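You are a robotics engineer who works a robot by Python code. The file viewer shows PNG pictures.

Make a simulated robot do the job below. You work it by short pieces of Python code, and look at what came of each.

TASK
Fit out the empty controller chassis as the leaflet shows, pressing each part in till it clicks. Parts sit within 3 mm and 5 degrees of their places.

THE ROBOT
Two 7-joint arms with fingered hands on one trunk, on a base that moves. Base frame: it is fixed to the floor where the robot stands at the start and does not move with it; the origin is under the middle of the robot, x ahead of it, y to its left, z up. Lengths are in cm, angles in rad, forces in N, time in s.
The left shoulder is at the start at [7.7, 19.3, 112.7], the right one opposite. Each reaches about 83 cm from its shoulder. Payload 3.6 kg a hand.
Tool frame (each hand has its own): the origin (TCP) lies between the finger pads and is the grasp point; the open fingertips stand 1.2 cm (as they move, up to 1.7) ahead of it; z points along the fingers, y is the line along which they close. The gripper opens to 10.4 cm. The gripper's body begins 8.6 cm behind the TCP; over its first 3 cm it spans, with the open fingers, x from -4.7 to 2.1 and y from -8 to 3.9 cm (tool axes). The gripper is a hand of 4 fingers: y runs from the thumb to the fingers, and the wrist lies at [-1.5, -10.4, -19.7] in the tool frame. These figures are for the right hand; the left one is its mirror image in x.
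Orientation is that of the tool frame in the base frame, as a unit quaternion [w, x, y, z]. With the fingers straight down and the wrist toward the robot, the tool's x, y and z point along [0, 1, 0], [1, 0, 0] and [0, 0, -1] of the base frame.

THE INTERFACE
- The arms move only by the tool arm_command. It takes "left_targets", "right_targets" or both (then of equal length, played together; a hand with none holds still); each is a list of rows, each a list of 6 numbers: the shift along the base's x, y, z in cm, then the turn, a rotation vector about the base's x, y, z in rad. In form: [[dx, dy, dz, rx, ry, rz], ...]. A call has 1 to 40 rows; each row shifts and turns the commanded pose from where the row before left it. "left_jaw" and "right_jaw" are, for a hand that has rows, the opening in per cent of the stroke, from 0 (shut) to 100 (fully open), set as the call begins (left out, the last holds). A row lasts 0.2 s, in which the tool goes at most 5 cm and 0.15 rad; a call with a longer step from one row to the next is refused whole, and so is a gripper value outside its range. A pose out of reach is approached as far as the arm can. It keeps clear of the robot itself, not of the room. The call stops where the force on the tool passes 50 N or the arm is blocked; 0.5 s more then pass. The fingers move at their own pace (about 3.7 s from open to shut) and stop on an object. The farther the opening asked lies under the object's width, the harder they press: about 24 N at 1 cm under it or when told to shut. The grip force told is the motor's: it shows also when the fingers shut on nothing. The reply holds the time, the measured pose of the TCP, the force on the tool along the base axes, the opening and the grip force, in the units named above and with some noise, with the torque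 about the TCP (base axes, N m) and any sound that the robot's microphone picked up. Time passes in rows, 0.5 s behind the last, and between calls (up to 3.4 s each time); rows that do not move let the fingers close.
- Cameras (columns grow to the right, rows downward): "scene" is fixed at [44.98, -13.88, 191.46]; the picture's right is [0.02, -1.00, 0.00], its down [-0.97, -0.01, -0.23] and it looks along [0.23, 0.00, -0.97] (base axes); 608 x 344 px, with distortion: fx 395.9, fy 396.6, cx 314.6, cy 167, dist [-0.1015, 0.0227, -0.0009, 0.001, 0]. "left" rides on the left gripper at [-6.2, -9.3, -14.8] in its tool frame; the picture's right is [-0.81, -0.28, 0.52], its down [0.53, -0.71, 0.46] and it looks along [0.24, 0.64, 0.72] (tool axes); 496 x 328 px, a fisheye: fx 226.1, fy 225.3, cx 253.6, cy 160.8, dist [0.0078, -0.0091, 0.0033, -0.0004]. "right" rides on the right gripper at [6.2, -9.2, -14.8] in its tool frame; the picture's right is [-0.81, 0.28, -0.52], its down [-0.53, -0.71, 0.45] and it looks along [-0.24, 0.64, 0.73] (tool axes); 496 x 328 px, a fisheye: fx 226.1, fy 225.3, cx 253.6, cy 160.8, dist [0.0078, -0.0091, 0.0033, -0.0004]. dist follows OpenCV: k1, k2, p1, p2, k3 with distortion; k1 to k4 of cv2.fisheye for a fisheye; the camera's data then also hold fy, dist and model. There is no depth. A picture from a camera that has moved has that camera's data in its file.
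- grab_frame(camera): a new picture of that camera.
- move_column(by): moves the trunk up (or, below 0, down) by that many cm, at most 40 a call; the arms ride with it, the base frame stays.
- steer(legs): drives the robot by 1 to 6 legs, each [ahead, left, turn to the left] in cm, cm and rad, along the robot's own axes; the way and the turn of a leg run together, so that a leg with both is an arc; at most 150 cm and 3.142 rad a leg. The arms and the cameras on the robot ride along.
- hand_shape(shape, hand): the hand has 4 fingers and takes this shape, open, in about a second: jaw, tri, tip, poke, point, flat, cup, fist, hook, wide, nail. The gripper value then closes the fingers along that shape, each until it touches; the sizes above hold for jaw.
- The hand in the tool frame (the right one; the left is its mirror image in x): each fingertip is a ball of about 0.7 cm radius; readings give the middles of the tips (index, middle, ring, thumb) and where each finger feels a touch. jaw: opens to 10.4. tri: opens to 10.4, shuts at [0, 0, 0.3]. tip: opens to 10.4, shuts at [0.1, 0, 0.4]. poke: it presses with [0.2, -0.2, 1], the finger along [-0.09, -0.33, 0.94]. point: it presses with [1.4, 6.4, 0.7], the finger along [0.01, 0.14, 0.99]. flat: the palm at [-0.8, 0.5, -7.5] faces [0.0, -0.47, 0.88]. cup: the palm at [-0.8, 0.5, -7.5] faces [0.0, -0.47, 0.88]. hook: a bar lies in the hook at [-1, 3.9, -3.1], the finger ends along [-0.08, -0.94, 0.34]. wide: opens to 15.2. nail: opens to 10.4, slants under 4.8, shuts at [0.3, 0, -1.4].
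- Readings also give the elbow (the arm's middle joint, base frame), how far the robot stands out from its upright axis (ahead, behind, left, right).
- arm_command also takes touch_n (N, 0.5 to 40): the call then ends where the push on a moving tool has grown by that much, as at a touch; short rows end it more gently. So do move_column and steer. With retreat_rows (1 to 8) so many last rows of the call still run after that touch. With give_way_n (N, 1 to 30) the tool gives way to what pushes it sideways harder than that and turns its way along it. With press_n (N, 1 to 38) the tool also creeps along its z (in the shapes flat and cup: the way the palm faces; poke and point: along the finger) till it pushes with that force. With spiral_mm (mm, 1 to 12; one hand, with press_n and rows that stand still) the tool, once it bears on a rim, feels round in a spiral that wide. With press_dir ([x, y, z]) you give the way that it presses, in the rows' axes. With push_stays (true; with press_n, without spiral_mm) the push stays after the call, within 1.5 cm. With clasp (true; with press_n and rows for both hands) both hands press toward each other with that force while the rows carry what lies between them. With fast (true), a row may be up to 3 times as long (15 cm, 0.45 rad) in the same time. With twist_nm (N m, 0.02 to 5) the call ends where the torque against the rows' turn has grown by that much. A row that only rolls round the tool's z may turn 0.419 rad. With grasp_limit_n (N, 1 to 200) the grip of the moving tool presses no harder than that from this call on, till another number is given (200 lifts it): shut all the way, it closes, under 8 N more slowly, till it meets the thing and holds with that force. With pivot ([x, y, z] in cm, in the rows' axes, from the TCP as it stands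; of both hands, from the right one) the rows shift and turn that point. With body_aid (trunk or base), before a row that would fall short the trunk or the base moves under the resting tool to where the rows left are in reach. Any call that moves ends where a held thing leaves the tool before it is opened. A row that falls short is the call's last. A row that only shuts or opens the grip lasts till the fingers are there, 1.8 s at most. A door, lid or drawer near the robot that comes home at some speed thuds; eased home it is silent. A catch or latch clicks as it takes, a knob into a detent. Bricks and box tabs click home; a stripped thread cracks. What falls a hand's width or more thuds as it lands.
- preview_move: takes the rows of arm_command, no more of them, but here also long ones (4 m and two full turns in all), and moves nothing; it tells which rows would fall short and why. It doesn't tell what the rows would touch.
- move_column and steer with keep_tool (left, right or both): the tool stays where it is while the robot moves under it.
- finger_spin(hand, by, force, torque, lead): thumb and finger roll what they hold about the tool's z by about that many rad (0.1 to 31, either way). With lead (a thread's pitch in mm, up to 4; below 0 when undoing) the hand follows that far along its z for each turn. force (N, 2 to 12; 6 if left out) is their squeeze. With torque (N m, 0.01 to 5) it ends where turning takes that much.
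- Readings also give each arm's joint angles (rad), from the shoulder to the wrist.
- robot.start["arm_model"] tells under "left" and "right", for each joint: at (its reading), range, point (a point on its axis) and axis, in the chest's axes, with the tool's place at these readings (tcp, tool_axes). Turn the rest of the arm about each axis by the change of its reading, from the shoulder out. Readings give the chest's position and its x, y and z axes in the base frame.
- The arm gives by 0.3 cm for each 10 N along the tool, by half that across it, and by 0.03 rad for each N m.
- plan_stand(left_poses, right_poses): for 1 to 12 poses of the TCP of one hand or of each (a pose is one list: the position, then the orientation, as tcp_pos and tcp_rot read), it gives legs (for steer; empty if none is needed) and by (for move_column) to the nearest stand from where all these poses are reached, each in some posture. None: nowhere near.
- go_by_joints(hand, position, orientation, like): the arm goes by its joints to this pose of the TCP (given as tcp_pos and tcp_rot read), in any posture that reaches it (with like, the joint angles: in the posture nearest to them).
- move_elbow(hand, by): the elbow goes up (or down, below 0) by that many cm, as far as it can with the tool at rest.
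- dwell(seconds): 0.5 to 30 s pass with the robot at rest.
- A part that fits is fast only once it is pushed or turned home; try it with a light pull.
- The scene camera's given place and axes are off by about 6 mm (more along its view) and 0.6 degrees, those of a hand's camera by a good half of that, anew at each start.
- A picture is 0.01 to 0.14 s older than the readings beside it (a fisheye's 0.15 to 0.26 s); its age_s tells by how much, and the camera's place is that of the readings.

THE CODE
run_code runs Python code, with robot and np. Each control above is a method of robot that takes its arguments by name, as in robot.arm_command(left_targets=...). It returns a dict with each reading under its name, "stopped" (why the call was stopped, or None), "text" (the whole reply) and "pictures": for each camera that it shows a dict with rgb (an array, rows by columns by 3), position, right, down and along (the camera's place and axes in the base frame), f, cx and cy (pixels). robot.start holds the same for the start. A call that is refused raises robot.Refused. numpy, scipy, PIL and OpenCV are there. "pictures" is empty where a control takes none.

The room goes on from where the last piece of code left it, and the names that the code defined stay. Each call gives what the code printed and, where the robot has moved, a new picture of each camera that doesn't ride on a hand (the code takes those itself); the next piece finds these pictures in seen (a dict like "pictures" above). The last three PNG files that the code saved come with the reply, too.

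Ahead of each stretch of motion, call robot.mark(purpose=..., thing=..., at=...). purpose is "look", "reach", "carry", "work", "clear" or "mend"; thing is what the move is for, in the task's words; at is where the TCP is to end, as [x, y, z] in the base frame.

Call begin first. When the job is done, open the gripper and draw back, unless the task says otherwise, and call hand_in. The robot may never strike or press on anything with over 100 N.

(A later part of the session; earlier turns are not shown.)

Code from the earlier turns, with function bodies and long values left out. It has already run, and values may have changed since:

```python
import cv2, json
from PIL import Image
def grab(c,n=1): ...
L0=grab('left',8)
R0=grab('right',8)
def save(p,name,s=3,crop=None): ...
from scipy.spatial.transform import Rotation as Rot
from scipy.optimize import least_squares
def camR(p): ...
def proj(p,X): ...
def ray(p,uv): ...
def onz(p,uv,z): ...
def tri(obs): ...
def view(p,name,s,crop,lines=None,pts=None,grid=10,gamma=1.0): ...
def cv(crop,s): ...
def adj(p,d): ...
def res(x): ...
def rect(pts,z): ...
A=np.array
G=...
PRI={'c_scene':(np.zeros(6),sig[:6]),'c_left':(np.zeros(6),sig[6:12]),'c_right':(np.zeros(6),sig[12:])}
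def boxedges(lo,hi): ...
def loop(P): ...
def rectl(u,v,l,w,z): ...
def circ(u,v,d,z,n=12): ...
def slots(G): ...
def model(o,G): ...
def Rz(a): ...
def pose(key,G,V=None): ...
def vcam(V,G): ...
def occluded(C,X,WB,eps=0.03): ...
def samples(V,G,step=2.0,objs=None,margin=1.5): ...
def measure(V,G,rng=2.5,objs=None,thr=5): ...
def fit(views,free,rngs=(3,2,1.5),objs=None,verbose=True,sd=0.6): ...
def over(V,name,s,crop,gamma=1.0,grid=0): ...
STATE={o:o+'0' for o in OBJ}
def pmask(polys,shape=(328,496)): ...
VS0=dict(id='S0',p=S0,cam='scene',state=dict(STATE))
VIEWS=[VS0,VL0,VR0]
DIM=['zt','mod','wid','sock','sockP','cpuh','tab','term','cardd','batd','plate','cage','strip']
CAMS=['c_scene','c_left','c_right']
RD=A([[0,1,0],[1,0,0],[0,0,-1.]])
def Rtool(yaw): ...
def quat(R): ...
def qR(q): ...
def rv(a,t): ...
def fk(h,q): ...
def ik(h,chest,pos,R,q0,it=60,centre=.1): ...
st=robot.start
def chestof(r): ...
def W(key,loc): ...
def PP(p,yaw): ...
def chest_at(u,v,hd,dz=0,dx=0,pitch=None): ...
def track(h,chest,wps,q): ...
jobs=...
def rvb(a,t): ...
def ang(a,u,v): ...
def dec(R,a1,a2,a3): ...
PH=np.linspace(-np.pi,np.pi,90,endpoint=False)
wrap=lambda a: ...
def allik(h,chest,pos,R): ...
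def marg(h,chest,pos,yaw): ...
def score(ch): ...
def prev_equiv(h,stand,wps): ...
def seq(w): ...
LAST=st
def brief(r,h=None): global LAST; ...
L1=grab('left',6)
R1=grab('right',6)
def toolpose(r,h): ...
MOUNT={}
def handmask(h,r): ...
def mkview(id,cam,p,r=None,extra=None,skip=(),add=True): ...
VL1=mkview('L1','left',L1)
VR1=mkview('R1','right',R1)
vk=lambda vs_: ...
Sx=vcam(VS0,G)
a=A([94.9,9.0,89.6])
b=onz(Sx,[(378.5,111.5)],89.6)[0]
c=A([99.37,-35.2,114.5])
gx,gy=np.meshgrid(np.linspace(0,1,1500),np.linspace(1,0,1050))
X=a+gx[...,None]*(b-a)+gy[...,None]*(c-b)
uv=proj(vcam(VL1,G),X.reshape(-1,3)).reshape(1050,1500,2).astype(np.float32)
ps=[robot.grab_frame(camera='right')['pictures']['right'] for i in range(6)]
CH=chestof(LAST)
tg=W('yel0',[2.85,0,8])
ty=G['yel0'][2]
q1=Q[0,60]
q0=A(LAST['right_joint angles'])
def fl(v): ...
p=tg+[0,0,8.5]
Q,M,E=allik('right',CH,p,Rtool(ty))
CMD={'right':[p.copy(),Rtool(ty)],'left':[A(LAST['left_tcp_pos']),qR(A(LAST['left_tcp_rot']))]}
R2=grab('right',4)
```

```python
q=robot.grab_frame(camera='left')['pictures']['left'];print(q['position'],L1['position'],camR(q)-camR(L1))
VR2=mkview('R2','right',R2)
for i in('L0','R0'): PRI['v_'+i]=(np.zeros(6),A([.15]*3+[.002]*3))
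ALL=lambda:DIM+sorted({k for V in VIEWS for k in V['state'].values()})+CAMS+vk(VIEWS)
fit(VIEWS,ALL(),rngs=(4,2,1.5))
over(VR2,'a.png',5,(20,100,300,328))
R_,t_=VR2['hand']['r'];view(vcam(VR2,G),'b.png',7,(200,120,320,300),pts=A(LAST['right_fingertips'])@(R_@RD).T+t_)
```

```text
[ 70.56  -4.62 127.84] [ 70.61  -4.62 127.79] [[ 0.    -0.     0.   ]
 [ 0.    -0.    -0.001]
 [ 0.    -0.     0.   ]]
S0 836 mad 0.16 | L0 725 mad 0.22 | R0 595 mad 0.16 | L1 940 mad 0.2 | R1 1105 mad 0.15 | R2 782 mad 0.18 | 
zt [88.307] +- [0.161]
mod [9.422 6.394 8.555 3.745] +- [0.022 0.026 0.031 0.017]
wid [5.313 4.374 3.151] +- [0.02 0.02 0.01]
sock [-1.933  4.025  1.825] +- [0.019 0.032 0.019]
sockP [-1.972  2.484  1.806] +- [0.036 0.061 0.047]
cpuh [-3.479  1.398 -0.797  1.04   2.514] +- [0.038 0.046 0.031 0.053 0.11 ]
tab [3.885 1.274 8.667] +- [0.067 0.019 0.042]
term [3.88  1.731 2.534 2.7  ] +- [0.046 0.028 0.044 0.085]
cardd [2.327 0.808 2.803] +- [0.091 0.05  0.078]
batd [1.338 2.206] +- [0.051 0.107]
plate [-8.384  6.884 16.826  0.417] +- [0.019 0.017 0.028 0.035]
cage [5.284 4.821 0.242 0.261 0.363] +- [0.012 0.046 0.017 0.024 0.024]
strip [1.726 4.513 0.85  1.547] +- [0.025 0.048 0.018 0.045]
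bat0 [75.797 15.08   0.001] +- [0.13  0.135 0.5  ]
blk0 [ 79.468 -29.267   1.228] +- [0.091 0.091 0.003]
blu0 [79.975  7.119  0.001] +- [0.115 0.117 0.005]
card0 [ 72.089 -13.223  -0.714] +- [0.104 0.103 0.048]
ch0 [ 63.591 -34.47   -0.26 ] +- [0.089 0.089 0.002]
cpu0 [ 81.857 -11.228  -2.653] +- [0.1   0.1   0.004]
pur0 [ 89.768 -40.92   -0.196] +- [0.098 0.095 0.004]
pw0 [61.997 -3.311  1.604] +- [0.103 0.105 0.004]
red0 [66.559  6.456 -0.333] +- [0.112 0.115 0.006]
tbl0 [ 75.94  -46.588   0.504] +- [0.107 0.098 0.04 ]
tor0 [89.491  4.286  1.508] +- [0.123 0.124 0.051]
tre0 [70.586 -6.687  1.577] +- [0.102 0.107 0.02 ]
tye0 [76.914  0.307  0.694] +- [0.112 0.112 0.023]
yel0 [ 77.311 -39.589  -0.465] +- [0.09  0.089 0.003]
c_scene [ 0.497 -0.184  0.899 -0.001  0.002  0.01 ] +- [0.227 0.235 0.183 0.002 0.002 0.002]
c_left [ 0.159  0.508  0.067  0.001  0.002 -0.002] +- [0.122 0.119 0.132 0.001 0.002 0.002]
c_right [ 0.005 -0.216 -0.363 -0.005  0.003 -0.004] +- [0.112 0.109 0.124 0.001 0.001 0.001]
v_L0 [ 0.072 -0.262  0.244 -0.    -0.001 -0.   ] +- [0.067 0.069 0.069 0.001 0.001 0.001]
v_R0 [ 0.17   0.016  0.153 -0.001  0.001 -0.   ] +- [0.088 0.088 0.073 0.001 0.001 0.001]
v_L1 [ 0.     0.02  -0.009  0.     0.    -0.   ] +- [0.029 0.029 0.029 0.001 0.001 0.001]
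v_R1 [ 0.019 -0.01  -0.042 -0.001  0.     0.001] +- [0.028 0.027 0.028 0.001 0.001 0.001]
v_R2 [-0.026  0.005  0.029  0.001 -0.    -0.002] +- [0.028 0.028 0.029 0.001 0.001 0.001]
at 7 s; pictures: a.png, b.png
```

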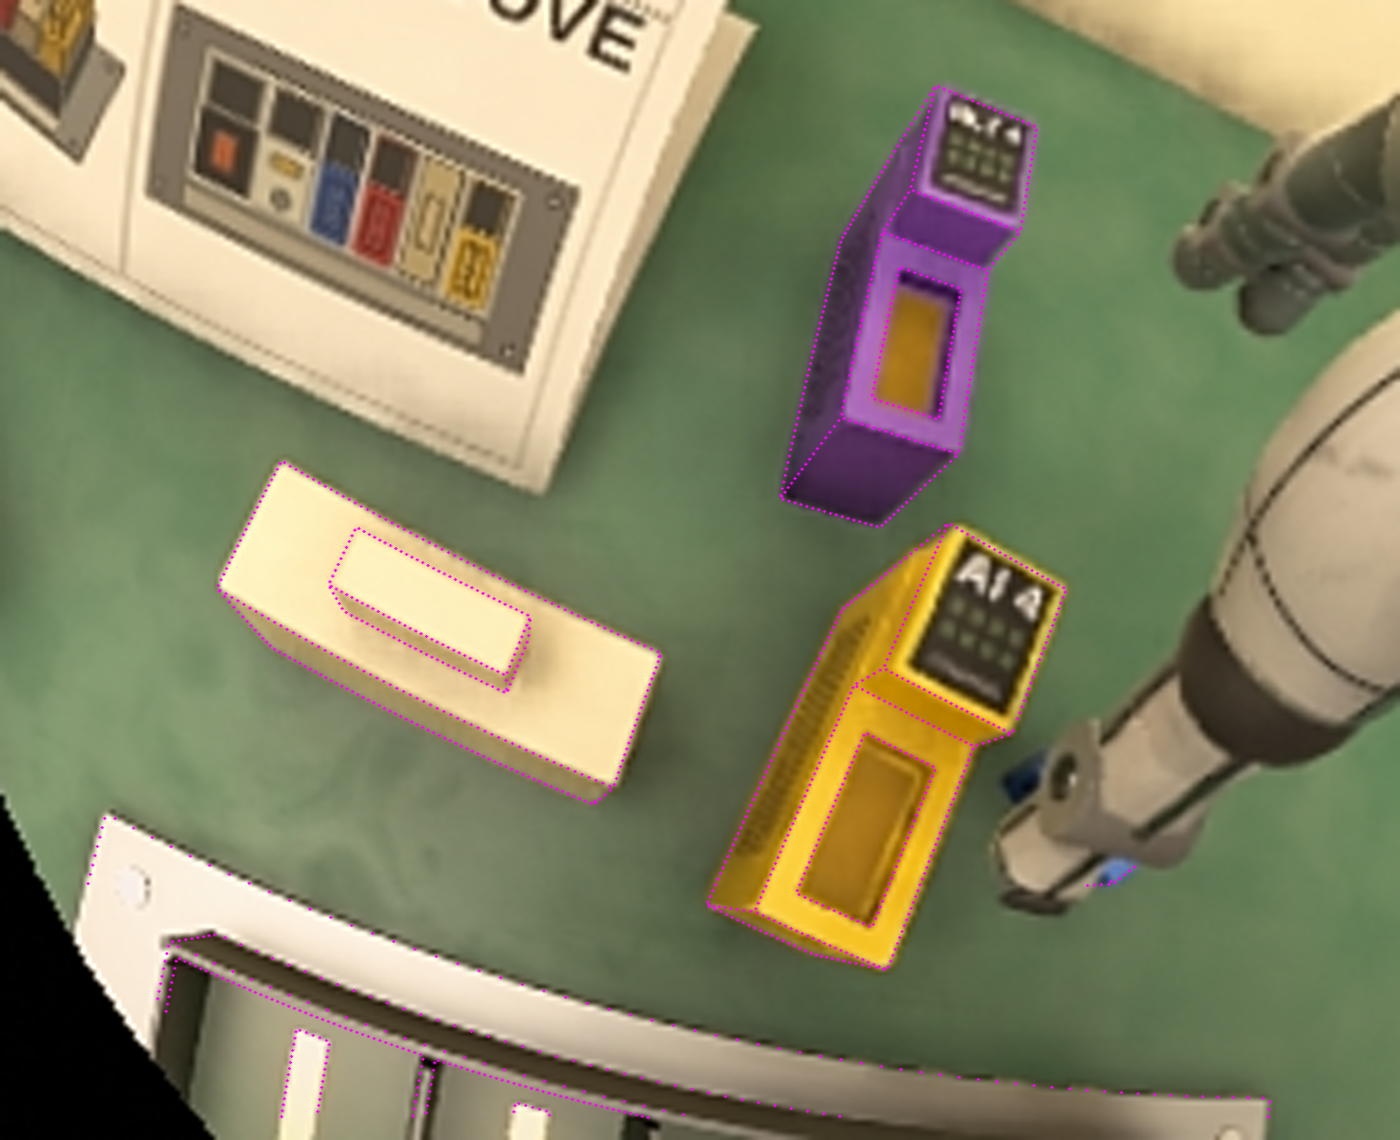

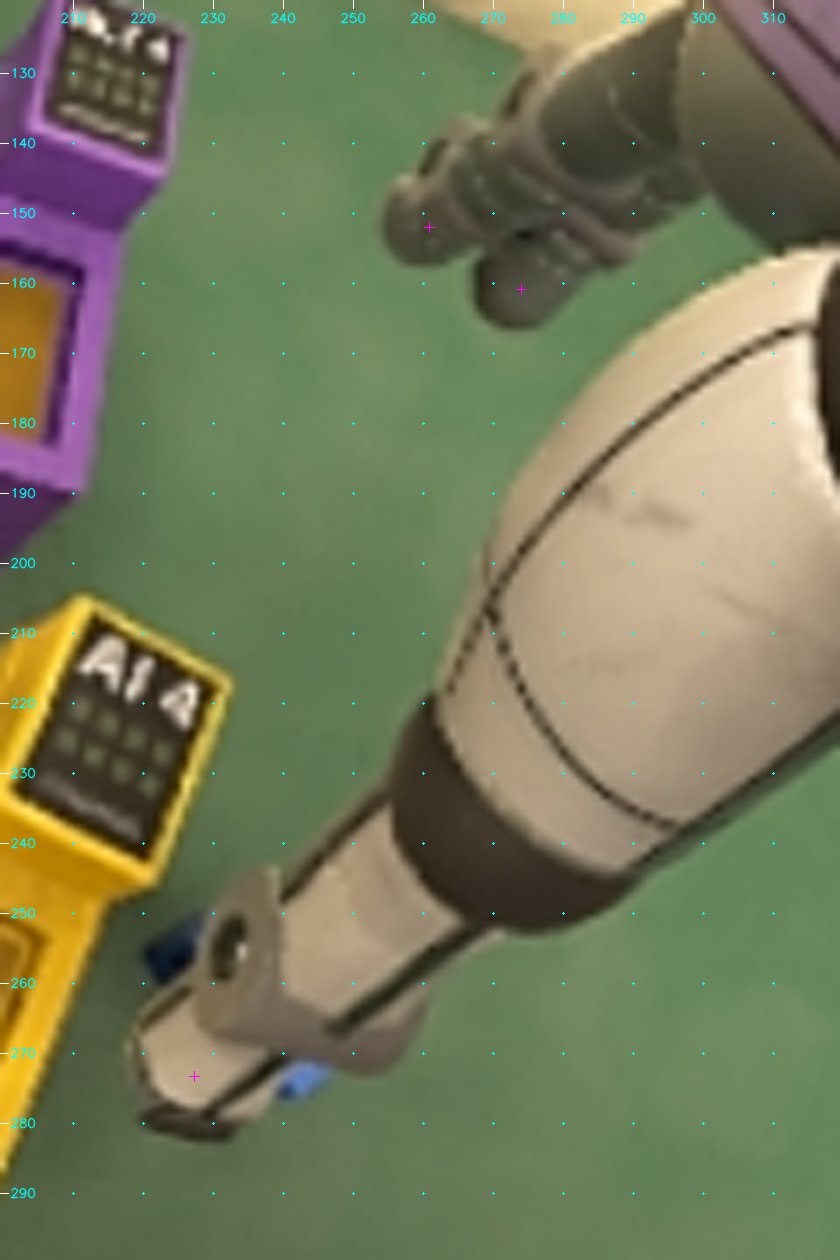

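```python
from scipy.spatial.transform import Slerp
def meas(h):
    p=robot.grab_frame(camera=h)['pictures'][h];U,_,Vt=np.linalg.svd(camR(p).T);R=U@Vt@MOUNT[h][0].T
    return p['position']-R@MOUNT[h][1],R
def yawof(R): return np.arctan2(R[1,1],R[0,1])
def tiltof(R): return Rot.from_matrix(R@Rtool(yawof(R)).T).as_rotvec()[:2]
def plan(h,wps,v=3.0,w=.11,n=None,blend=3.0,ease=True):
    """wps: list of (pos, yaw or R or None); a rounded path with eased ends"""
    P=[CMD[h][0]];Rs=[CMD[h][1]]
    for p,y in wps:
        P.append(A(p,float));Rs.append(Rs[-1] if y is None else Rtool(y) if np.isscalar(y) else y)
    P=A(P);Y=np.unwrap([yawof(R) for R in Rs]);X=np.c_[P,Y,[tiltof(R) for R in Rs]]
    d=np.diff(X,axis=0);c=np.maximum(np.maximum(np.linalg.norm(d[:,:3],axis=1)/v,np.linalg.norm(d[:,3:],axis=1)/w),1e-6)
    K=[X[0]]
    for i in range(1,len(X)-1):
        a=X[i]-d[i-1]*min(.5,blend/v/c[i-1]);b=X[i]+d[i]*min(.5,blend/v/c[i])
        K+=[(1-s)**2*a+2*s*(1-s)*X[i]+s*s*b for s in np.linspace(0,1,9)]
    K=A(K+[X[-1]]);d=np.diff(K,axis=0);S=np.r_[0,np.cumsum(np.maximum(np.maximum(np.linalg.norm(d[:,:3],axis=1)/v,np.linalg.norm(d[:,3:],axis=1)/w),1e-9))]
    N=n or max(int(np.ceil(S[-1]))+(2 if ease else 0),1)
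    sp=np.minimum(np.minimum(np.arange(N)+1,N-np.arange(N))/3,1) if ease else np.ones(N)
    s=np.cumsum(sp)/sp.sum()*S[-1];Z=np.stack([np.interp(s,S,K[:,j]) for j in range(6)],1)
    return [(z[:3],Rot.from_rotvec([z[4],z[5],0]).as_matrix()@Rtool(z[3])) for z in Z]
def torows(h,poses):
    p,R=CMD[h];rows=[]
    for p1,R1_ in poses:
        rows.append([float(x) for x in np.r_[p1-p,Rot.from_matrix(R1_@R.T).as_rotvec()]]);p,R=p1,R1_
    return rows
def run(paths,jaw=None,dry=False,hold=0,check=True,**kw):
    N=max(len(p) for p in paths.values())+hold;a={}
    for h,p in paths.items(): a[h+'_targets']=torows(h,p)+[[0.]*6]*(N-len(p))
    if check or dry:
        t=robot.preview_move(**a)['text']
        if dry or 'every row is in reach' not in t:
            print('PREVIEW',N,'rows:',' ; '.join(l for l in t.split('\n') if 'fingertips' not in l))
            if dry: return
            raise RuntimeError('not in reach')
    for h,j in (jaw or {}).items(): a[h+'_jaw']=float(np.clip(j/10.4*100,0,100))
    r=robot.arm_command(**a,**kw);brief(r,list(paths)[0] if len(paths)==1 else 'both')
    for h,p in paths.items():
        if r['stopped'] or 'press_n' in kw: CMD[h]=[meas(h)[0],p[-1][1] if p and not r['stopped'] else CMD[h][1] if not p else meas(h)[1]]
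        elif p: CMD[h]=[p[-1][0].copy(),p[-1][1]]
    return r
def mv(h,wps,jaw=None,v=3.0,w=.11,n=None,blend=3.0,ease=True,**kw):
    return run({h:plan(h,wps,v,w,n,blend,ease)},None if jaw is None else {h:jaw},**kw)
def grip(h,op,n=1,**kw): return run({h:[]},{h:op},hold=n,check=False,**kw)
def where(h):
    p,R=meas(h);print(h,'at',p,'yaw',round(yawof(R),4),'tilt',tiltof(R),'| minus cmd',p-CMD[h][0],Rot.from_matrix(R@CMD[h][1].T).as_rotvec());return p,R
MOUNT['right']=(MOUNT['right'][0],A([6.2,-9.2,-14.78]));MOUNT['left']=(MOUNT['left'][0],A([-6.19,-9.29,-14.82]))
where('right')
hu=G['mod'][0]/2-G['mod'][3]/2
tg=W('yel0',[hu,0,7.9]);ty=G['yel0'][2]
robot.mark(purpose='reach',thing='yellow module',at=fl(tg))
r=mv('right',[(tg,ty)],jaw=5.4,n=9);where('right')
R3=grab('right',4);VR3=mkview('R3','right',R3);over(VR3,'a.png',5,(100,100,350,328))
```

```text
right at [ 79.954 -41.022 104.297] yaw -0.4708 tilt [-0.    -0.005] | minus cmd [ 0.025  0.041 -0.15 ] [-0.    -0.005  0.001]
time_s: 9.3 ; right_tcp_pos: [79.74, -40.84, 96.26] ; right_force: [0.3, -0.2, -0.3] ; right_torque: [-0.01, -0.02, -0.01] ; right_opening: 5.35 ; right_gripper_force: 0.1 ; right_fingertips: [[0.97, 3.41, 0.39], [-0.87, 3.41, 0.45], [-2.53, -0.7, -5.49], [0.06, -3.55, 0.36]] | stopped: None
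right at [ 79.717 -40.877  96.26 ] yaw -0.4703 tilt [-0.001 -0.002] | minus cmd [-0.131 -0.015  0.053] [-0.001 -0.002 -0.005]
at 9 s; pictures: scene, a.png
```

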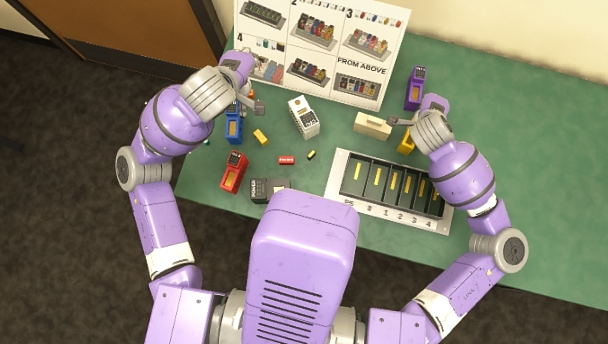

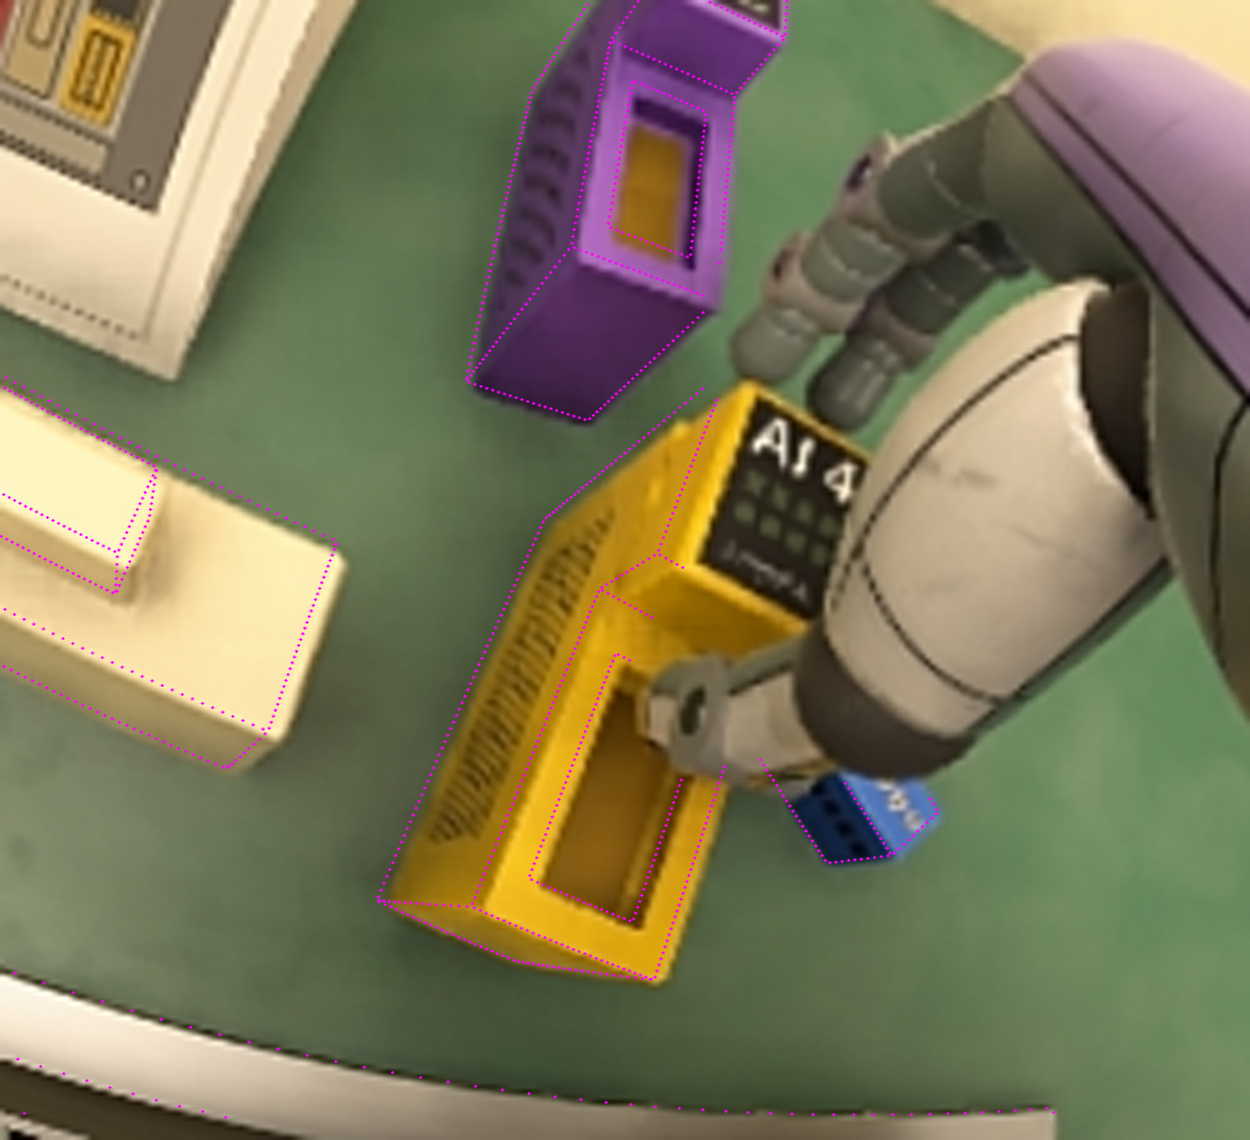

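```python
G['zt']=A([87.95]);G['mod']=A([9.497,6.445,8.647,3.766]);G['wid']=A([5.375,4.412,3.191]);G['plate']=A([-8.421,7.028,16.996,.415]);G['cage']=A([5.302,4.992,.289,.284,.337])
G['ch0']=A([63.44,-34.608,-.258])
for i in('L0','R0'): PRI['v_'+i]=(np.zeros(6),A([.06]*3+[.001]*3))
fit([VR3],['v_R3'],rngs=(6,4,2)) if 0 else None
PRI['v_R3']=(np.zeros(6),A([.5]*3+[.01]*3));PRI['v_R2']=PRI['v_R3']
fit(VIEWS,ALL(),rngs=(6,4,3,2,1.5))
over(VR3,'a.png',4,(0,50,350,328));over(VR2,'b.png',5,(20,100,300,328))
```

```text
S0 841 mad 0.16 | L0 722 mad 0.22 | R0 597 mad 0.16 | L1 885 mad 0.18 | R1 836 mad 0.12 | R2 798 mad 0.17 | R3 834 mad 0.14 | 
zt [87.836] +- [0.169]
mod [9.505 6.482 8.67  3.769] +- [0.022 0.024 0.029 0.016]
wid [5.333 4.413 3.16 ] +- [0.021 0.022 0.009]
sock [-1.964  4.072  1.85 ] +- [0.015 0.027 0.013]
sockP [-2.011  2.509  1.807] +- [0.036 0.061 0.048]
cpuh [-3.506  1.408 -0.798  1.05   2.532] +- [0.038 0.047 0.031 0.054 0.11 ]
tab [3.869 1.293 8.759] +- [0.032 0.014 0.037]
term [3.902 1.747 2.61  2.719] +- [0.045 0.027 0.037 0.087]
cardd [2.345 0.799 2.863] +- [0.084 0.052 0.078]
batd [1.354 2.28 ] +- [0.051 0.108]
plate [-8.465  6.956 16.992  0.467] +- [0.022 0.018 0.036 0.033]
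cage [5.338 4.709 0.27  0.205 0.439] +- [0.015 0.077 0.02  0.038 0.037]
strip [1.754 4.554 0.855 1.574] +- [0.023 0.046 0.017 0.043]
bat0 [75.838 15.292  0.001] +- [0.13  0.135 0.5  ]
blk0 [ 79.584 -29.445   1.23 ] +- [0.106 0.103 0.002]
blu0 [80.072  7.256 -0.001] +- [0.118 0.119 0.005]
card0 [ 72.13  -13.274  -0.701] +- [0.109 0.106 0.051]
ch0 [ 63.546 -34.731  -0.259] +- [0.101 0.102 0.002]
cpu0 [ 81.992 -11.256  -2.65 ] +- [0.109 0.106 0.004]
pur0 [ 90.012 -41.174  -0.195] +- [0.12  0.116 0.003]
pw0 [61.938 -3.266  1.604] +- [0.103 0.105 0.004]
red0 [66.546  6.59  -0.335] +- [0.111 0.114 0.005]
tbl0 [ 76.053 -46.951   0.517] +- [0.115 0.118 0.025]
tor0 [89.66   4.4    1.508] +- [0.128 0.128 0.051]
tre0 [70.609 -6.676  1.577] +- [0.105 0.109 0.02 ]
tye0 [76.978  0.383  0.694] +- [0.115 0.114 0.023]
yel0 [ 77.447 -39.868  -0.463] +- [0.108 0.108 0.003]
c_scene [ 0.501 -0.282  0.339 -0.002  0.002  0.009] +- [0.228 0.236 0.193 0.002 0.002 0.002]
c_left [ 0.183  0.51   0.152 -0.     0.002 -0.002] +- [0.123 0.121 0.133 0.001 0.001 0.001]
c_right [ 0.201 -0.078 -0.461 -0.007  0.004 -0.004] +- [0.123 0.124 0.133 0.002 0.001 0.001]
v_L0 [ 0.009 -0.041  0.08  -0.    -0.001 -0.   ] +- [0.046 0.048 0.047 0.001 0.001 0.001]
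v_R0 [ 0.011  0.063  0.019 -0.001  0.    -0.001] +- [0.05  0.049 0.049 0.001 0.001 0.001]
v_L1 [ 0.001  0.02  -0.017  0.     0.     0.   ] +- [0.028 0.028 0.028 0.001 0.001 0.001]
v_R1 [ 0.004 -0.015 -0.015  0.     0.     0.   ] +- [0.029 0.029 0.028 0.001 0.001 0.001]
v_R2 [-0.372 -0.286  0.345  0.     0.004 -0.012] +- [0.09  0.097 0.086 0.002 0.002 0.002]
v_R3 [-0.29  -0.358  0.214  0.001  0.002 -0.   ] +- [0.083 0.09  0.091 0.002 0.002 0.002]
at 9 s; pictures: a.png, b.png
```

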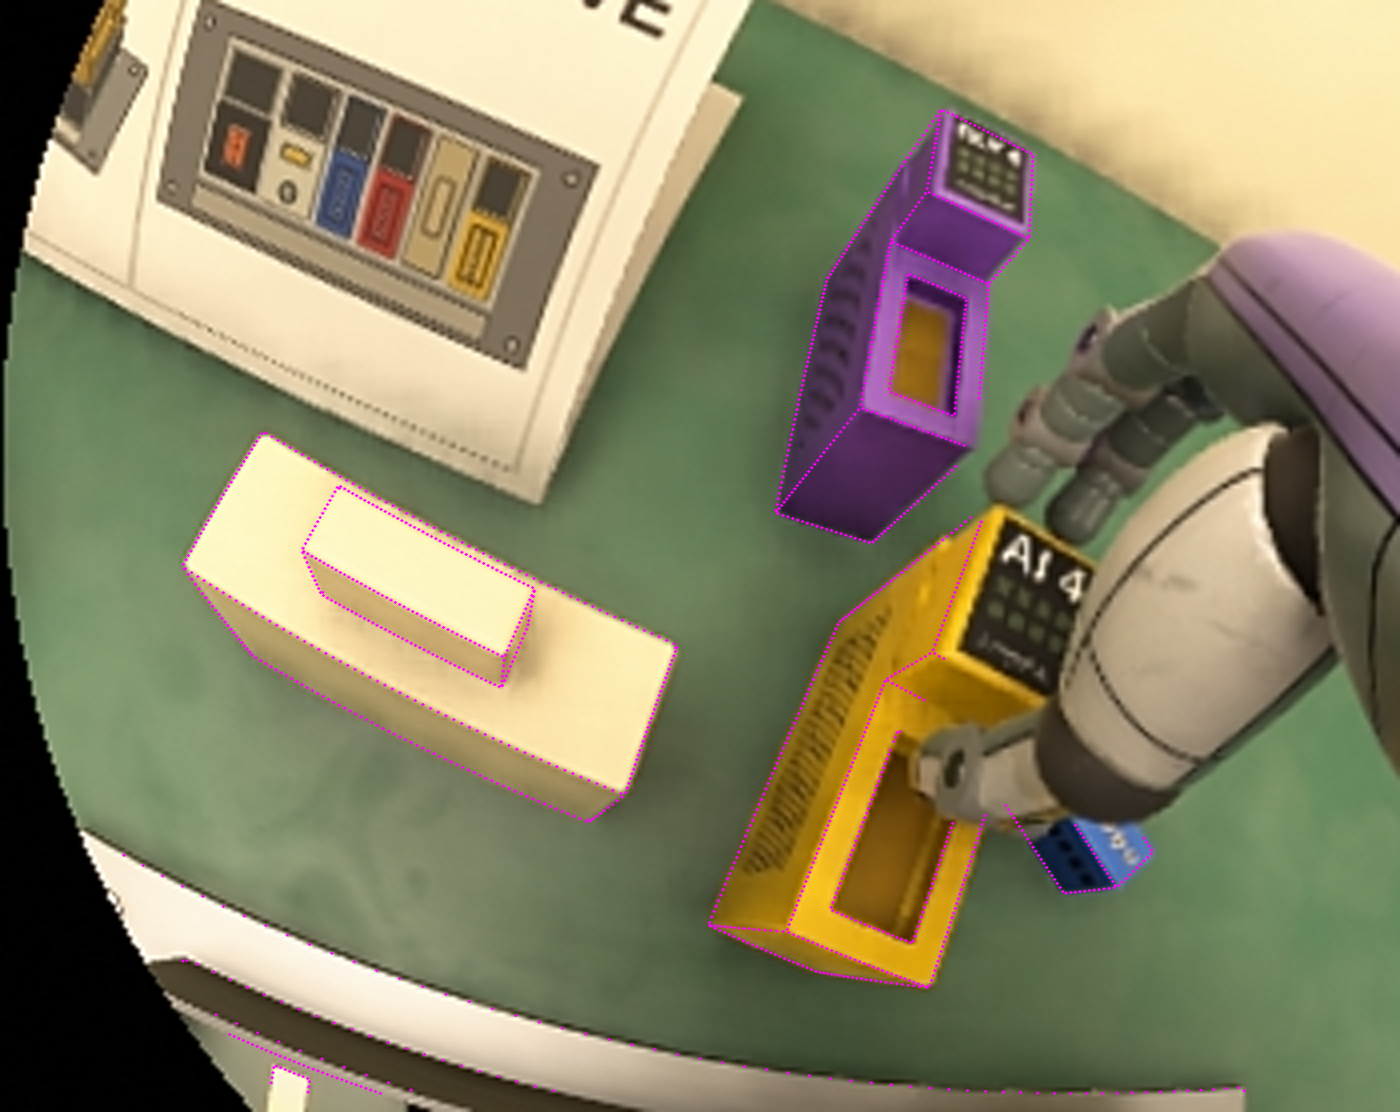

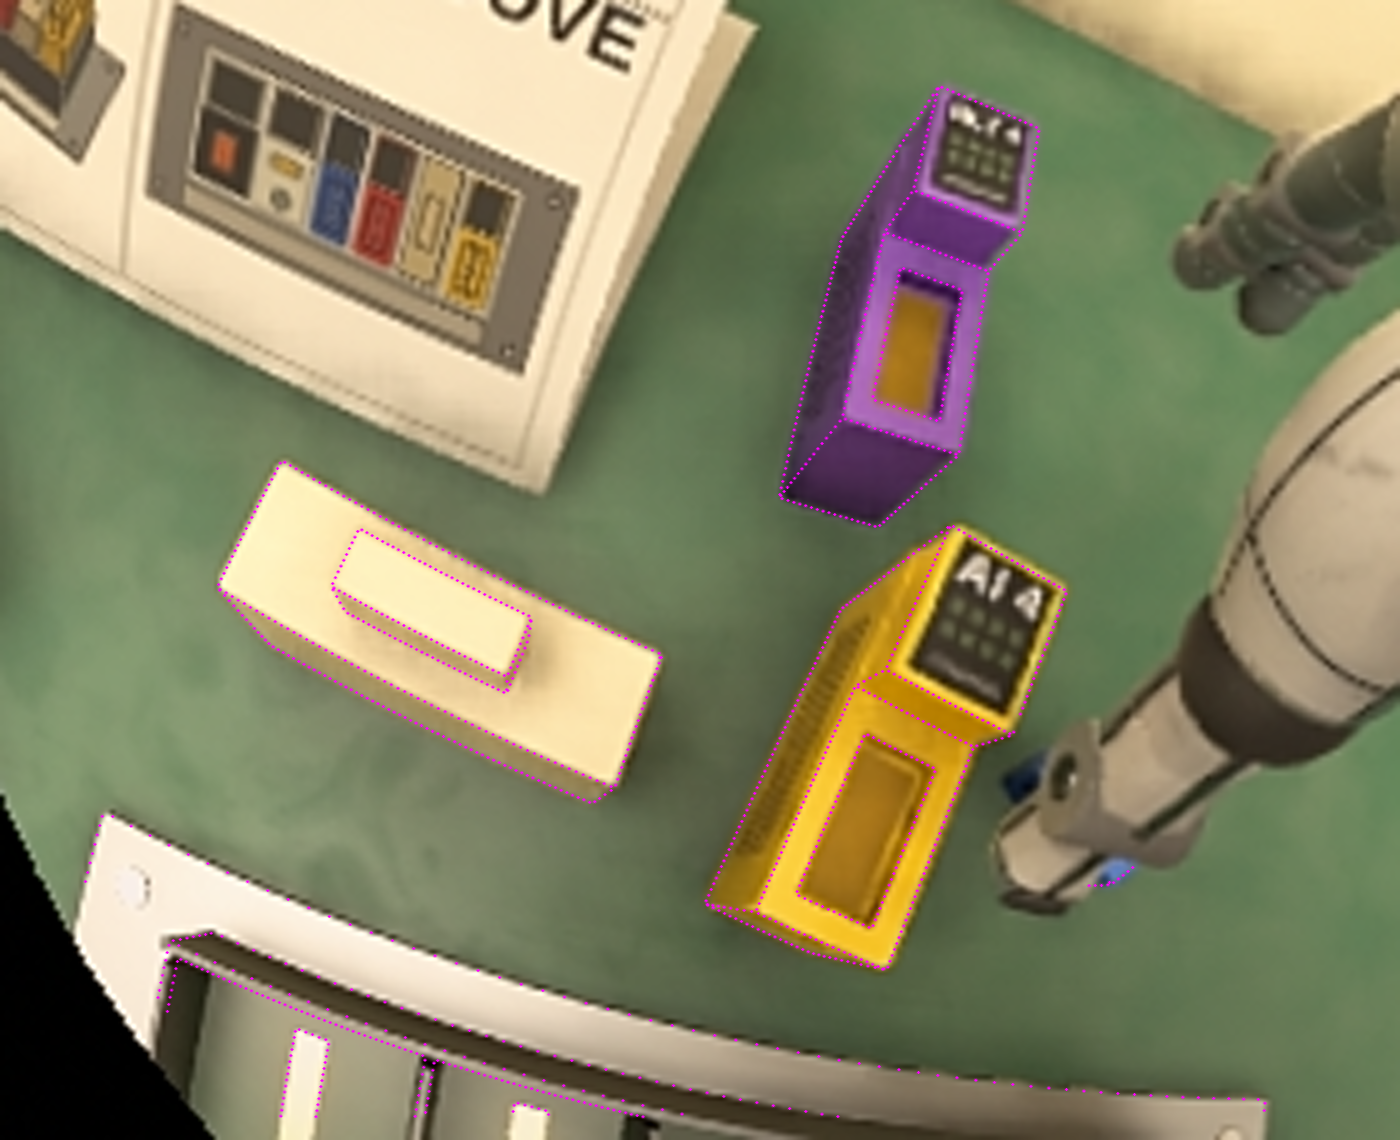

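```python
L2=grab('left',6);R3b=grab('right',4)
print(L2['age_s'],R3b['age_s'],R3b['position'],R3['position'])
VL2=mkview('L2','left',L2,extra=[[(440,0),(496,0),(496,140),(478,140),(462,90)]]);VR3b=mkview('R3b','right',R3b)
LOOSE=(np.zeros(6),A([.5]*3+[.01]*3));TIGHT=(np.zeros(6),A([.03]*3+[.0007]*3))
for i in('L1','L2','R3','R3b'): PRI['v_'+i]=LOOSE
G['v_R3b']=G['v_R3'].copy()
for V in (VL1,VL2,VR3,VR3b): fit([V],vk([V]))
save(L2,'a.png',3)
```

```text
0.243 0.209 [ 74.29 -31.17 111.02] [ 74.29 -31.17 111.02]
L1 878 mad 0.17 | 
v_L1 [-0.003  0.071 -0.018  0.001  0.    -0.001] +- [0.04  0.042 0.04  0.001 0.001 0.001]
L2 786 mad 0.17 | 
v_L2 [ 0.018 -0.101  0.256 -0.     0.002 -0.   ] +- [0.043 0.043 0.041 0.001 0.001 0.001]
R3 842 mad 0.15 | 
v_R3 [-0.296 -0.36   0.218  0.001  0.002 -0.   ] +- [0.023 0.019 0.011 0.001 0.001 0.001]
R3b 825 mad 0.15 | 
v_R3b [-0.293 -0.355  0.216  0.001  0.002 -0.   ] +- [0.023 0.019 0.011 0.001 0.001 0.001]
at 9 s; pictures: a.png
```

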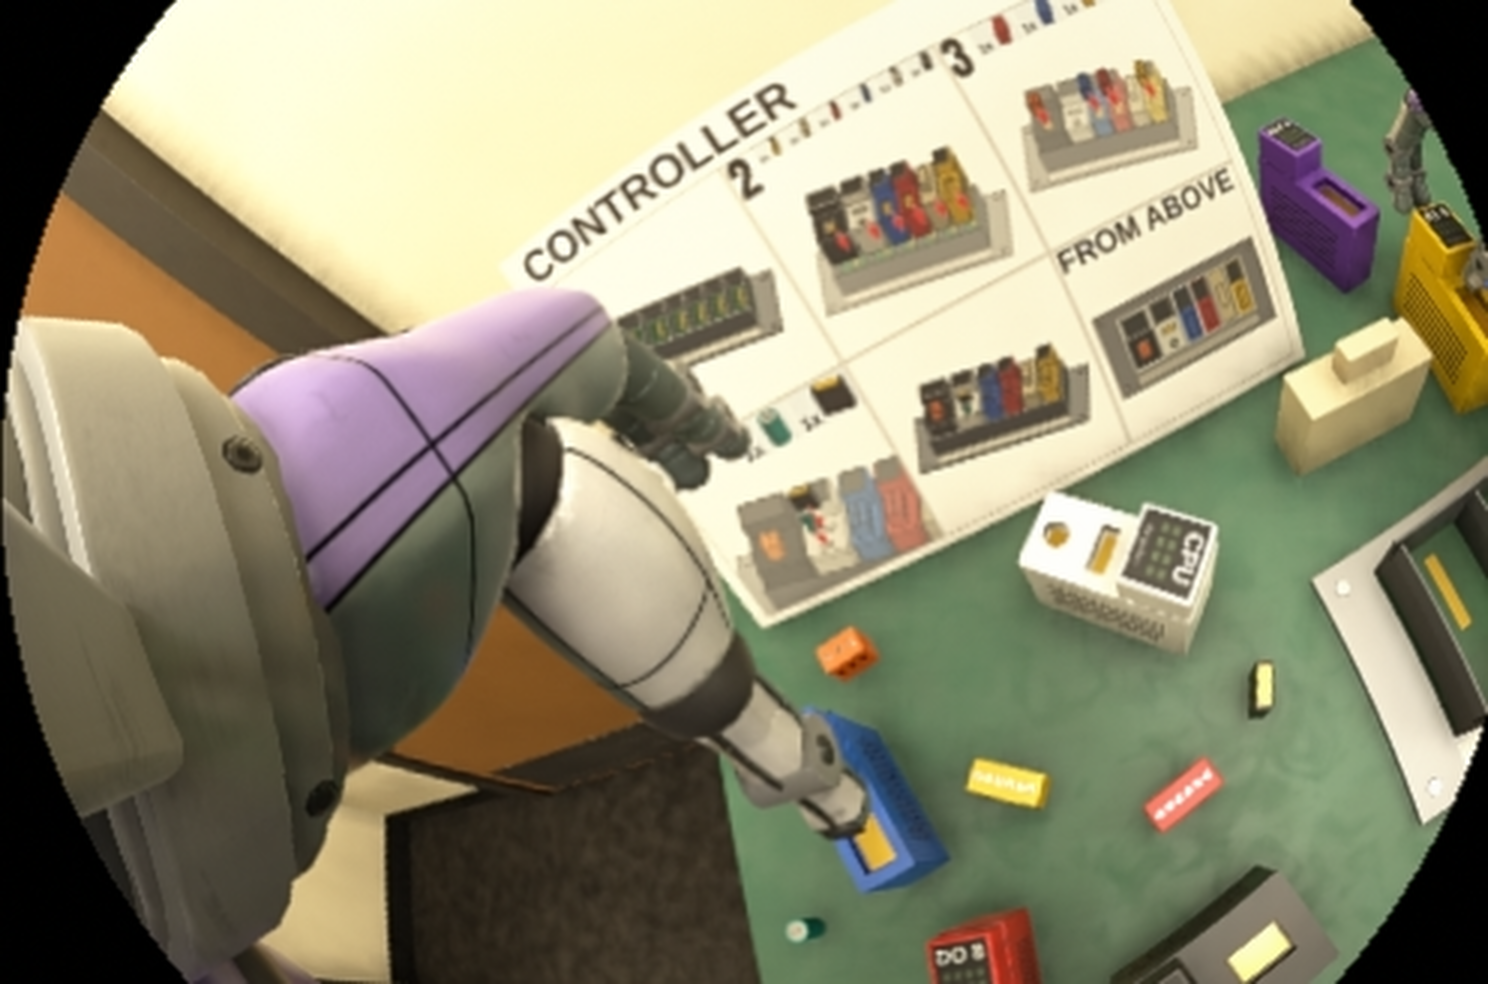

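```python
VIEWS[:]=[v for v in VIEWS if v['id']!='R3b']
for i in('L0','R0','L2'): PRI['v_'+i]=TIGHT
for i in('L1','R1','R2','R3'): PRI['v_'+i]=(np.zeros(6),A([.3]*3+[.002]*3))
PRI['v_R2']=LOOSE
fit(VIEWS,ALL(),rngs=(2,2,1.5))
print(W('yel0',[hu,0,7.9]),meas('right')[0])
for V in VIEWS[1:]: print(V['id'],G['v_'+V['id']][:3]@camR(V['p']))
```

```text
S0 840 mad 0.16 | L0 721 mad 0.22 | R0 592 mad 0.15 | L1 874 mad 0.16 | R1 835 mad 0.11 | R2 790 mad 0.17 | R3 846 mad 0.15 | L2 784 mad 0.16 | 
zt [88.109] +- [0.167]
mod [9.477 6.445 8.635 3.752] +- [0.02  0.022 0.026 0.015]
wid [5.328 4.401 3.153] +- [0.02  0.019 0.008]
sock [-1.954  4.064  1.848] +- [0.015 0.026 0.012]
sockP [-2.     2.501  1.776] +- [0.03  0.049 0.04 ]
cpuh [-3.512  1.411 -0.809  1.048  2.567] +- [0.031 0.038 0.024 0.039 0.089]
tab [3.86  1.297 8.721] +- [0.032 0.014 0.034]
term [3.894 1.718 2.592 2.734] +- [0.041 0.023 0.036 0.069]
cardd [2.329 0.834 2.863] +- [0.075 0.04  0.073]
batd [1.347 2.276] +- [0.042 0.098]
plate [-8.453  6.94  16.947  0.466] +- [0.021 0.017 0.033 0.031]
cage [5.336 4.929 0.239 0.102 0.539] +- [0.014 0.063 0.018 0.047 0.046]
strip [1.748 4.545 0.851 1.544] +- [0.022 0.044 0.016 0.038]
bat0 [75.836 15.189  0.001] +- [0.124 0.13  0.5  ]
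blk0 [ 79.587 -29.391   1.23 ] +- [0.106 0.104 0.002]
blu0 [80.071  7.196 -0.003] +- [0.116 0.117 0.005]
card0 [ 72.141 -13.244  -0.688] +- [0.107 0.105 0.038]
ch0 [ 63.596 -34.652  -0.26 ] +- [0.099 0.102 0.002]
cpu0 [ 81.967 -11.257  -2.65 ] +- [0.109 0.106 0.003]
pur0 [ 89.987 -41.103  -0.196] +- [0.118 0.115 0.003]
pw0 [62.001 -3.287  1.605] +- [0.102 0.104 0.003]
red0 [66.587  6.537 -0.332] +- [0.109 0.111 0.005]
tbl0 [ 76.056 -46.844   0.512] +- [0.114 0.116 0.025]
tor0 [89.635  4.359  1.5  ] +- [0.125 0.124 0.042]
tre0 [70.624 -6.661  1.576] +- [0.104 0.108 0.015]
tye0 [76.996  0.341  0.7  ] +- [0.113 0.112 0.018]
yel0 [ 77.45  -39.787  -0.464] +- [0.107 0.107 0.002]
c_scene [ 0.369 -0.272  0.426 -0.001  0.003  0.01 ] +- [0.226 0.235 0.187 0.002 0.002 0.002]
c_left [ 0.169  0.358  0.272  0.001  0.001 -0.003] +- [0.122 0.12  0.133 0.001 0.001 0.001]
c_right [ 0.16  -0.103 -0.397 -0.006  0.006 -0.004] +- [0.129 0.125 0.135 0.001 0.001 0.001]
v_L0 [-0.002 -0.005  0.001  0.    -0.     0.   ] +- [0.028 0.028 0.028 0.001 0.001 0.001]
v_R0 [ 0.006  0.005 -0.005 -0.     0.    -0.   ] +- [0.03  0.03  0.03  0.001 0.001 0.001]
v_L1 [-0.038  0.177 -0.243  0.001 -0.    -0.   ] +- [0.048 0.053 0.047 0.001 0.001 0.001]
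v_R1 [-0.019 -0.126 -0.214 -0.001  0.     0.001] +- [0.089 0.094 0.077 0.001 0.001 0.001]
v_R2 [-0.292 -0.334  0.113  0.     0.003 -0.011] +- [0.108 0.104 0.099 0.002 0.002 0.002]
v_R3 [-0.217 -0.431 -0.019  0.     0.001  0.   ] +- [0.096 0.095 0.102 0.001 0.001 0.001]
v_L2 [ 0.006  0.009  0.006 -0.     0.    -0.   ] +- [0.027 0.028 0.027 0.001 0.001 0.001]
[ 79.988 -41.057  96.009] [ 79.717 -40.877  96.26 ]
L0 [ 0.005 -0.     0.002]
R0 [-0.005 -0.007  0.005]
L1 [-0.26   0.105  0.115]
R1 [-0.033  0.141  0.202]
R2 [ 0.382  0.24  -0.08 ]
R3 [0.396 0.258 0.098]
L2 [-0.004  0.003 -0.012]
at 9 s; pictures: none, as the robot has not moved
```

```python
import inspect
def toolcam(h,g):
    Rm,tm=MOUNT[h];return adj(dict(L0,position=tm,right=Rm[:,0],down=Rm[:,1],along=Rm[:,2]),g['c_'+h])
TIPOBS={'right':[(VR2['r']['right_fingertips'][0],(259.7,151.7)),(VR2['r']['right_fingertips'][1],(273.8,160.3)),(VR2['r']['right_fingertips'][3],(227,272)),(VR3['r']['right_fingertips'][0],(252.6,168.8)),(VR3['r']['right_fingertips'][1],(267.6,178.4))],'left':[]}
print(proj(toolcam('right',G),[a for a,b in TIPOBS['right']])-[b for a,b in TIPOBS['right']])
def extra_res(g,free):
    out=[]
    for h,ob in TIPOBS.items():
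        if ob and 'c_'+h in free: out.append((proj(toolcam(h,g),[a for a,b in ob])-[b for a,b in ob]).ravel()/1.2)
    return out
def fit(views,free,rngs=(3,2,1.5),objs=None,verbose=True,sd=0.6):
    free=[k for k in free if k in G];sz=[len(G[k]) for k in free];ix=np.r_[0,np.cumsum(sz)]
    x00=np.concatenate([G[k] for k in free])
    def un(x):
        g=dict(G)
        for i,k in enumerate(free): g[k]=x[ix[i]:ix[i+1]]
        return g
    for rg in rngs:
        ms=[measure(V,G,rg,objs) for V in views];MC={};RC={}
        def res(x,parts=False):
            g=un(x);out=[];nm=[];dk=np.concatenate([g[k] for k in DIM]).tobytes()
            for V,m in zip(views,ms):
                p=None;ck=g['c_'+V['cam']].tobytes()+g.get('v_'+V['id'],np.zeros(1)).tobytes()
                for o,(ei,tt,uv,n,w) in m.items():
                    key=(V['id'],o,dk,ck,g[V['state'][o]].tobytes())
                    if key not in RC:
                        if p is None: p=vcam(V,g)
                        if (o,dk) not in MC: MC[o,dk]=model(o,g)[1]
                        E=MC[o,dk];R,t=pose(V['state'][o],g,V)
                        RC[key]=((proj(p,(E[ei,0]*(1-tt)+E[ei,1]*tt)@R.T+t)-uv)*n).sum(1)
                    e=RC[key]
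                    out.append(e if parts else w*np.sign(e)*np.sqrt(np.log1p((e/.5)**2))*.5/sd);nm.append((V['id'],o))
            if parts: return nm,out
            for i,k in enumerate(free):
                out.append((g[k]-PRI[k][0])/PRI[k][1] if k in PRI else (g[k]-x00[ix[i]:ix[i+1]])/.5)
            return np.concatenate(out+extra_res(g,free))
        o=least_squares(res,np.concatenate([G[k] for k in free]),max_nfev=10,x_scale='jac')
        G.update({k:v.copy() for k,v in un(o.x).items()})
    sg=np.sqrt(np.diag(np.linalg.inv(o.jac.T@o.jac)))
    if verbose:
        nm,rs=res(o.x,True)
        for V in views:
            e=[r for (i,_),r in zip(nm,rs) if i==V['id']]
            if e: e=np.concatenate(e);print(V['id'],len(e),'mad',round(np.median(abs(e)),2),end=' | ')
        print()
        for i,k in enumerate(free):
            if verbose is True or k in verbose: print(k,G[k],'+-',sg[ix[i]:ix[i+1]])
def handtrue(V,g,hk):
    Rh,th=V['hand'][hk]
    if V['cam'][0]==hk and 'v_'+V['id'] in g:
        a=adj(V['p'],g['c_'+V['cam']]);b=adj(a,g['v_'+V['id']]);D=camR(b).T@camR(a)
        return D@Rh,b['position']+D@(th-a['position'])
    return Rh,th+V.get('hoff',{}).get(hk,0)
def pose(key,G,V=None):
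    g=G[key]
    if len(g)==3: return rv([0,0,1],g[2]),A([g[0],g[1],G['zt'][0]])
    R=rv([0,0,1],g[3])@rv([1,0,0],g[4])@rv([0,1,0],g[5]); t=g[:3]
    if '@' in key:
        Rh,th=handtrue(V,G,key.split('@')[1][0]); return Rh@R,th+Rh@t
    return R,t
def to6(R,t):
    y,a,b=Rot.from_matrix(R).as_euler('ZXY');return np.r_[t,y,a,b]
def inhand(V,key,loc=(0,0,0)):
    Rh,th=handtrue(V,G,V['cam'][0]);R,t=pose(key,G,V);return to6(Rh.T@R,(R@A(loc,float)+t-th)@Rh)
MID=(np.zeros(6),A([.25]*3+[.003]*3))
for i in('R0','R1','R3'): PRI['v_'+i]=MID
G['cage']=A([5.33,4.9,.25,.25,.39]);PRI['cage']=(G['cage'].copy(),A([.1,.2,.05,.03,.1]))
fit(VIEWS,ALL(),rngs=(2,1.5),verbose=['zt','mod','wid','cage','ch0','yel0']+CAMS+vk(VIEWS))
print(inhand(VR3,'yel0',[hu,0,7.9]))
```

```text
[[-2.067 -1.408]
 [-2.921 -1.276]
 [-3.34  -1.845]
 [-3.934 -0.916]
 [-3.427 -0.059]]
S0 841 mad 0.16 | L0 723 mad 0.22 | R0 594 mad 0.16 | L1 874 mad 0.17 | R1 835 mad 0.12 | R2 791 mad 0.17 | R3 843 mad 0.15 | L2 782 mad 0.16 | 
zt [88.074] +- [0.151]
mod [9.475 6.445 8.635 3.753] +- [0.02  0.022 0.027 0.015]
wid [5.339 4.396 3.151] +- [0.019 0.019 0.009]
cage [5.335 4.922 0.259 0.205 0.441] +- [0.014 0.061 0.016 0.026 0.026]
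ch0 [ 63.583 -34.63   -0.259] +- [0.092 0.094 0.002]
yel0 [ 77.434 -39.756  -0.464] +- [0.099 0.099 0.002]
c_scene [ 0.379 -0.248  0.453 -0.001  0.003  0.009] +- [0.225 0.234 0.184 0.002 0.002 0.002]
c_left [ 0.181  0.407  0.284  0.001  0.001 -0.003] +- [0.117 0.109 0.124 0.001 0.001 0.001]
c_right [-0.074 -0.174 -0.321 -0.005  0.005 -0.003] +- [0.057 0.062 0.122 0.002 0.002 0.002]
v_L0 [-0.002 -0.004 -0.002  0.    -0.    -0.   ] +- [0.028 0.028 0.028 0.001 0.001 0.001]
v_R0 [ 0.279  0.086 -0.086 -0.001  0.    -0.001] +- [0.136 0.132 0.133 0.002 0.002 0.002]
v_L1 [-0.039  0.178 -0.238  0.001 -0.    -0.   ] +- [0.048 0.053 0.047 0.001 0.001 0.001]
v_R1 [ 0.189 -0.016 -0.269 -0.001  0.001  0.   ] +- [0.117 0.12  0.126 0.002 0.002 0.002]
v_R2 [-0.101 -0.221  0.044 -0.     0.004 -0.012] +- [0.117 0.112 0.125 0.002 0.002 0.002]
v_R3 [-0.022 -0.317 -0.087 -0.     0.002  0.   ] +- [0.108 0.105 0.125 0.002 0.002 0.002]
v_L2 [ 0.005  0.009  0.009 -0.     0.    -0.   ] +- [0.027 0.028 0.028 0.001 0.001 0.001]
[ 0.118 -0.19  -0.503  0.008  0.001  0.004]
at 9 s; pictures: none, as the robot has not moved
```

```python
tg=CMD['right'][0]+Rz(ty)@A([.1,-.18,-.35])
robot.mark(purpose='reach',thing='yellow module',at=fl(tg))
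r=mv('right',[(tg,ty+.006)],jaw=2.4,n=1,hold=6);where('right')
R4=grab('right',4)
def toHand(o,h,tag=''):
    """start an in-hand pose for o from its last pose"""
    p,R=meas(h);Rh=R@RD;Ro,t=pose(STATE[o],G);k=o+tag+'@'+h[0];G[k]=to6(Rh.T@Ro,(t-p-OFF[h])@Rh);PRI[k]=(G[k].copy(),A([.3,.3,.3,.06,.06,.06]));STATE[o]=k;return k
OFF={'right':A([.28,.1,.1]),'left':np.zeros(3)}
def look(id,h,n=3,free=(),extra=None,skip=(),rngs=(4,2.5,1.5),show=None,s=5,gamma=1.0,objs=None):
    V=mkview(id,h,grab(h,n),extra=extra,skip=skip);G['v_'+id]=np.r_[camR(V['p'])@OFF[h],0,0,0];PRI['v_'+id]=(G['v_'+id].copy(),MID[1])
    fit([V],['v_'+id]+list(free),rngs=rngs,objs=objs);PRI['v_'+id]=MID
    OFF[h]=handtrue(V,G,h[0])[1]-V['hand'][h[0]][1];print('hand true minus read',OFF[h])
    if show: over(V,'a.png',s,show,gamma)
    return V
k=toHand('yel','right');print(G[k])
V=look('R4','right',free=[k],show=(100,100,350,328))
```

```text
time_s: 11.2 ; right_tcp_pos: [79.85, -41.12, 95.86] ; right_force: [0.1, -0.6, -0.5] ; right_mean force: [0.02, 0.12, 0.09] ; right_torque: [-0.04, 0.0, 0.01] ; right_opening: 3.19 ; right_gripper_force: 19.3 ; right_fingertips: [[0.91, 2.3, 0.42], [-0.87, 2.37, 0.35], [-2.52, -0.51, -6.53], [0.04, -2.53, 0.37]] ; right_touch: [[0.91, 1.96, 0.44], [-0.9, 1.9, 0.39], -, [0.01, -1.98, 0.33]] | stopped: None
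right at [ 79.949 -40.886  95.745] yaw -0.4596 tilt [0.001 0.003] | minus cmd [ 0.092  0.182 -0.112] [ 0.001  0.003 -0.001]
[-2.937 -0.311 -7.781 -0.004  0.001 -0.003]
R4 845 mad 0.16 | 
v_R4 [ 0.131 -0.102  0.066 -0.003  0.004 -0.001] +- [0.023 0.019 0.011 0.001 0.001 0.001]
yel@r [-2.734 -0.147 -7.617  0.006 -0.032 -0.01 ] +- [0.019 0.033 0.053 0.003 0.005 0.003]
hand true minus read [ 0.039 -0.193  0.085]
at 11 s; pictures: scene, a.png
```

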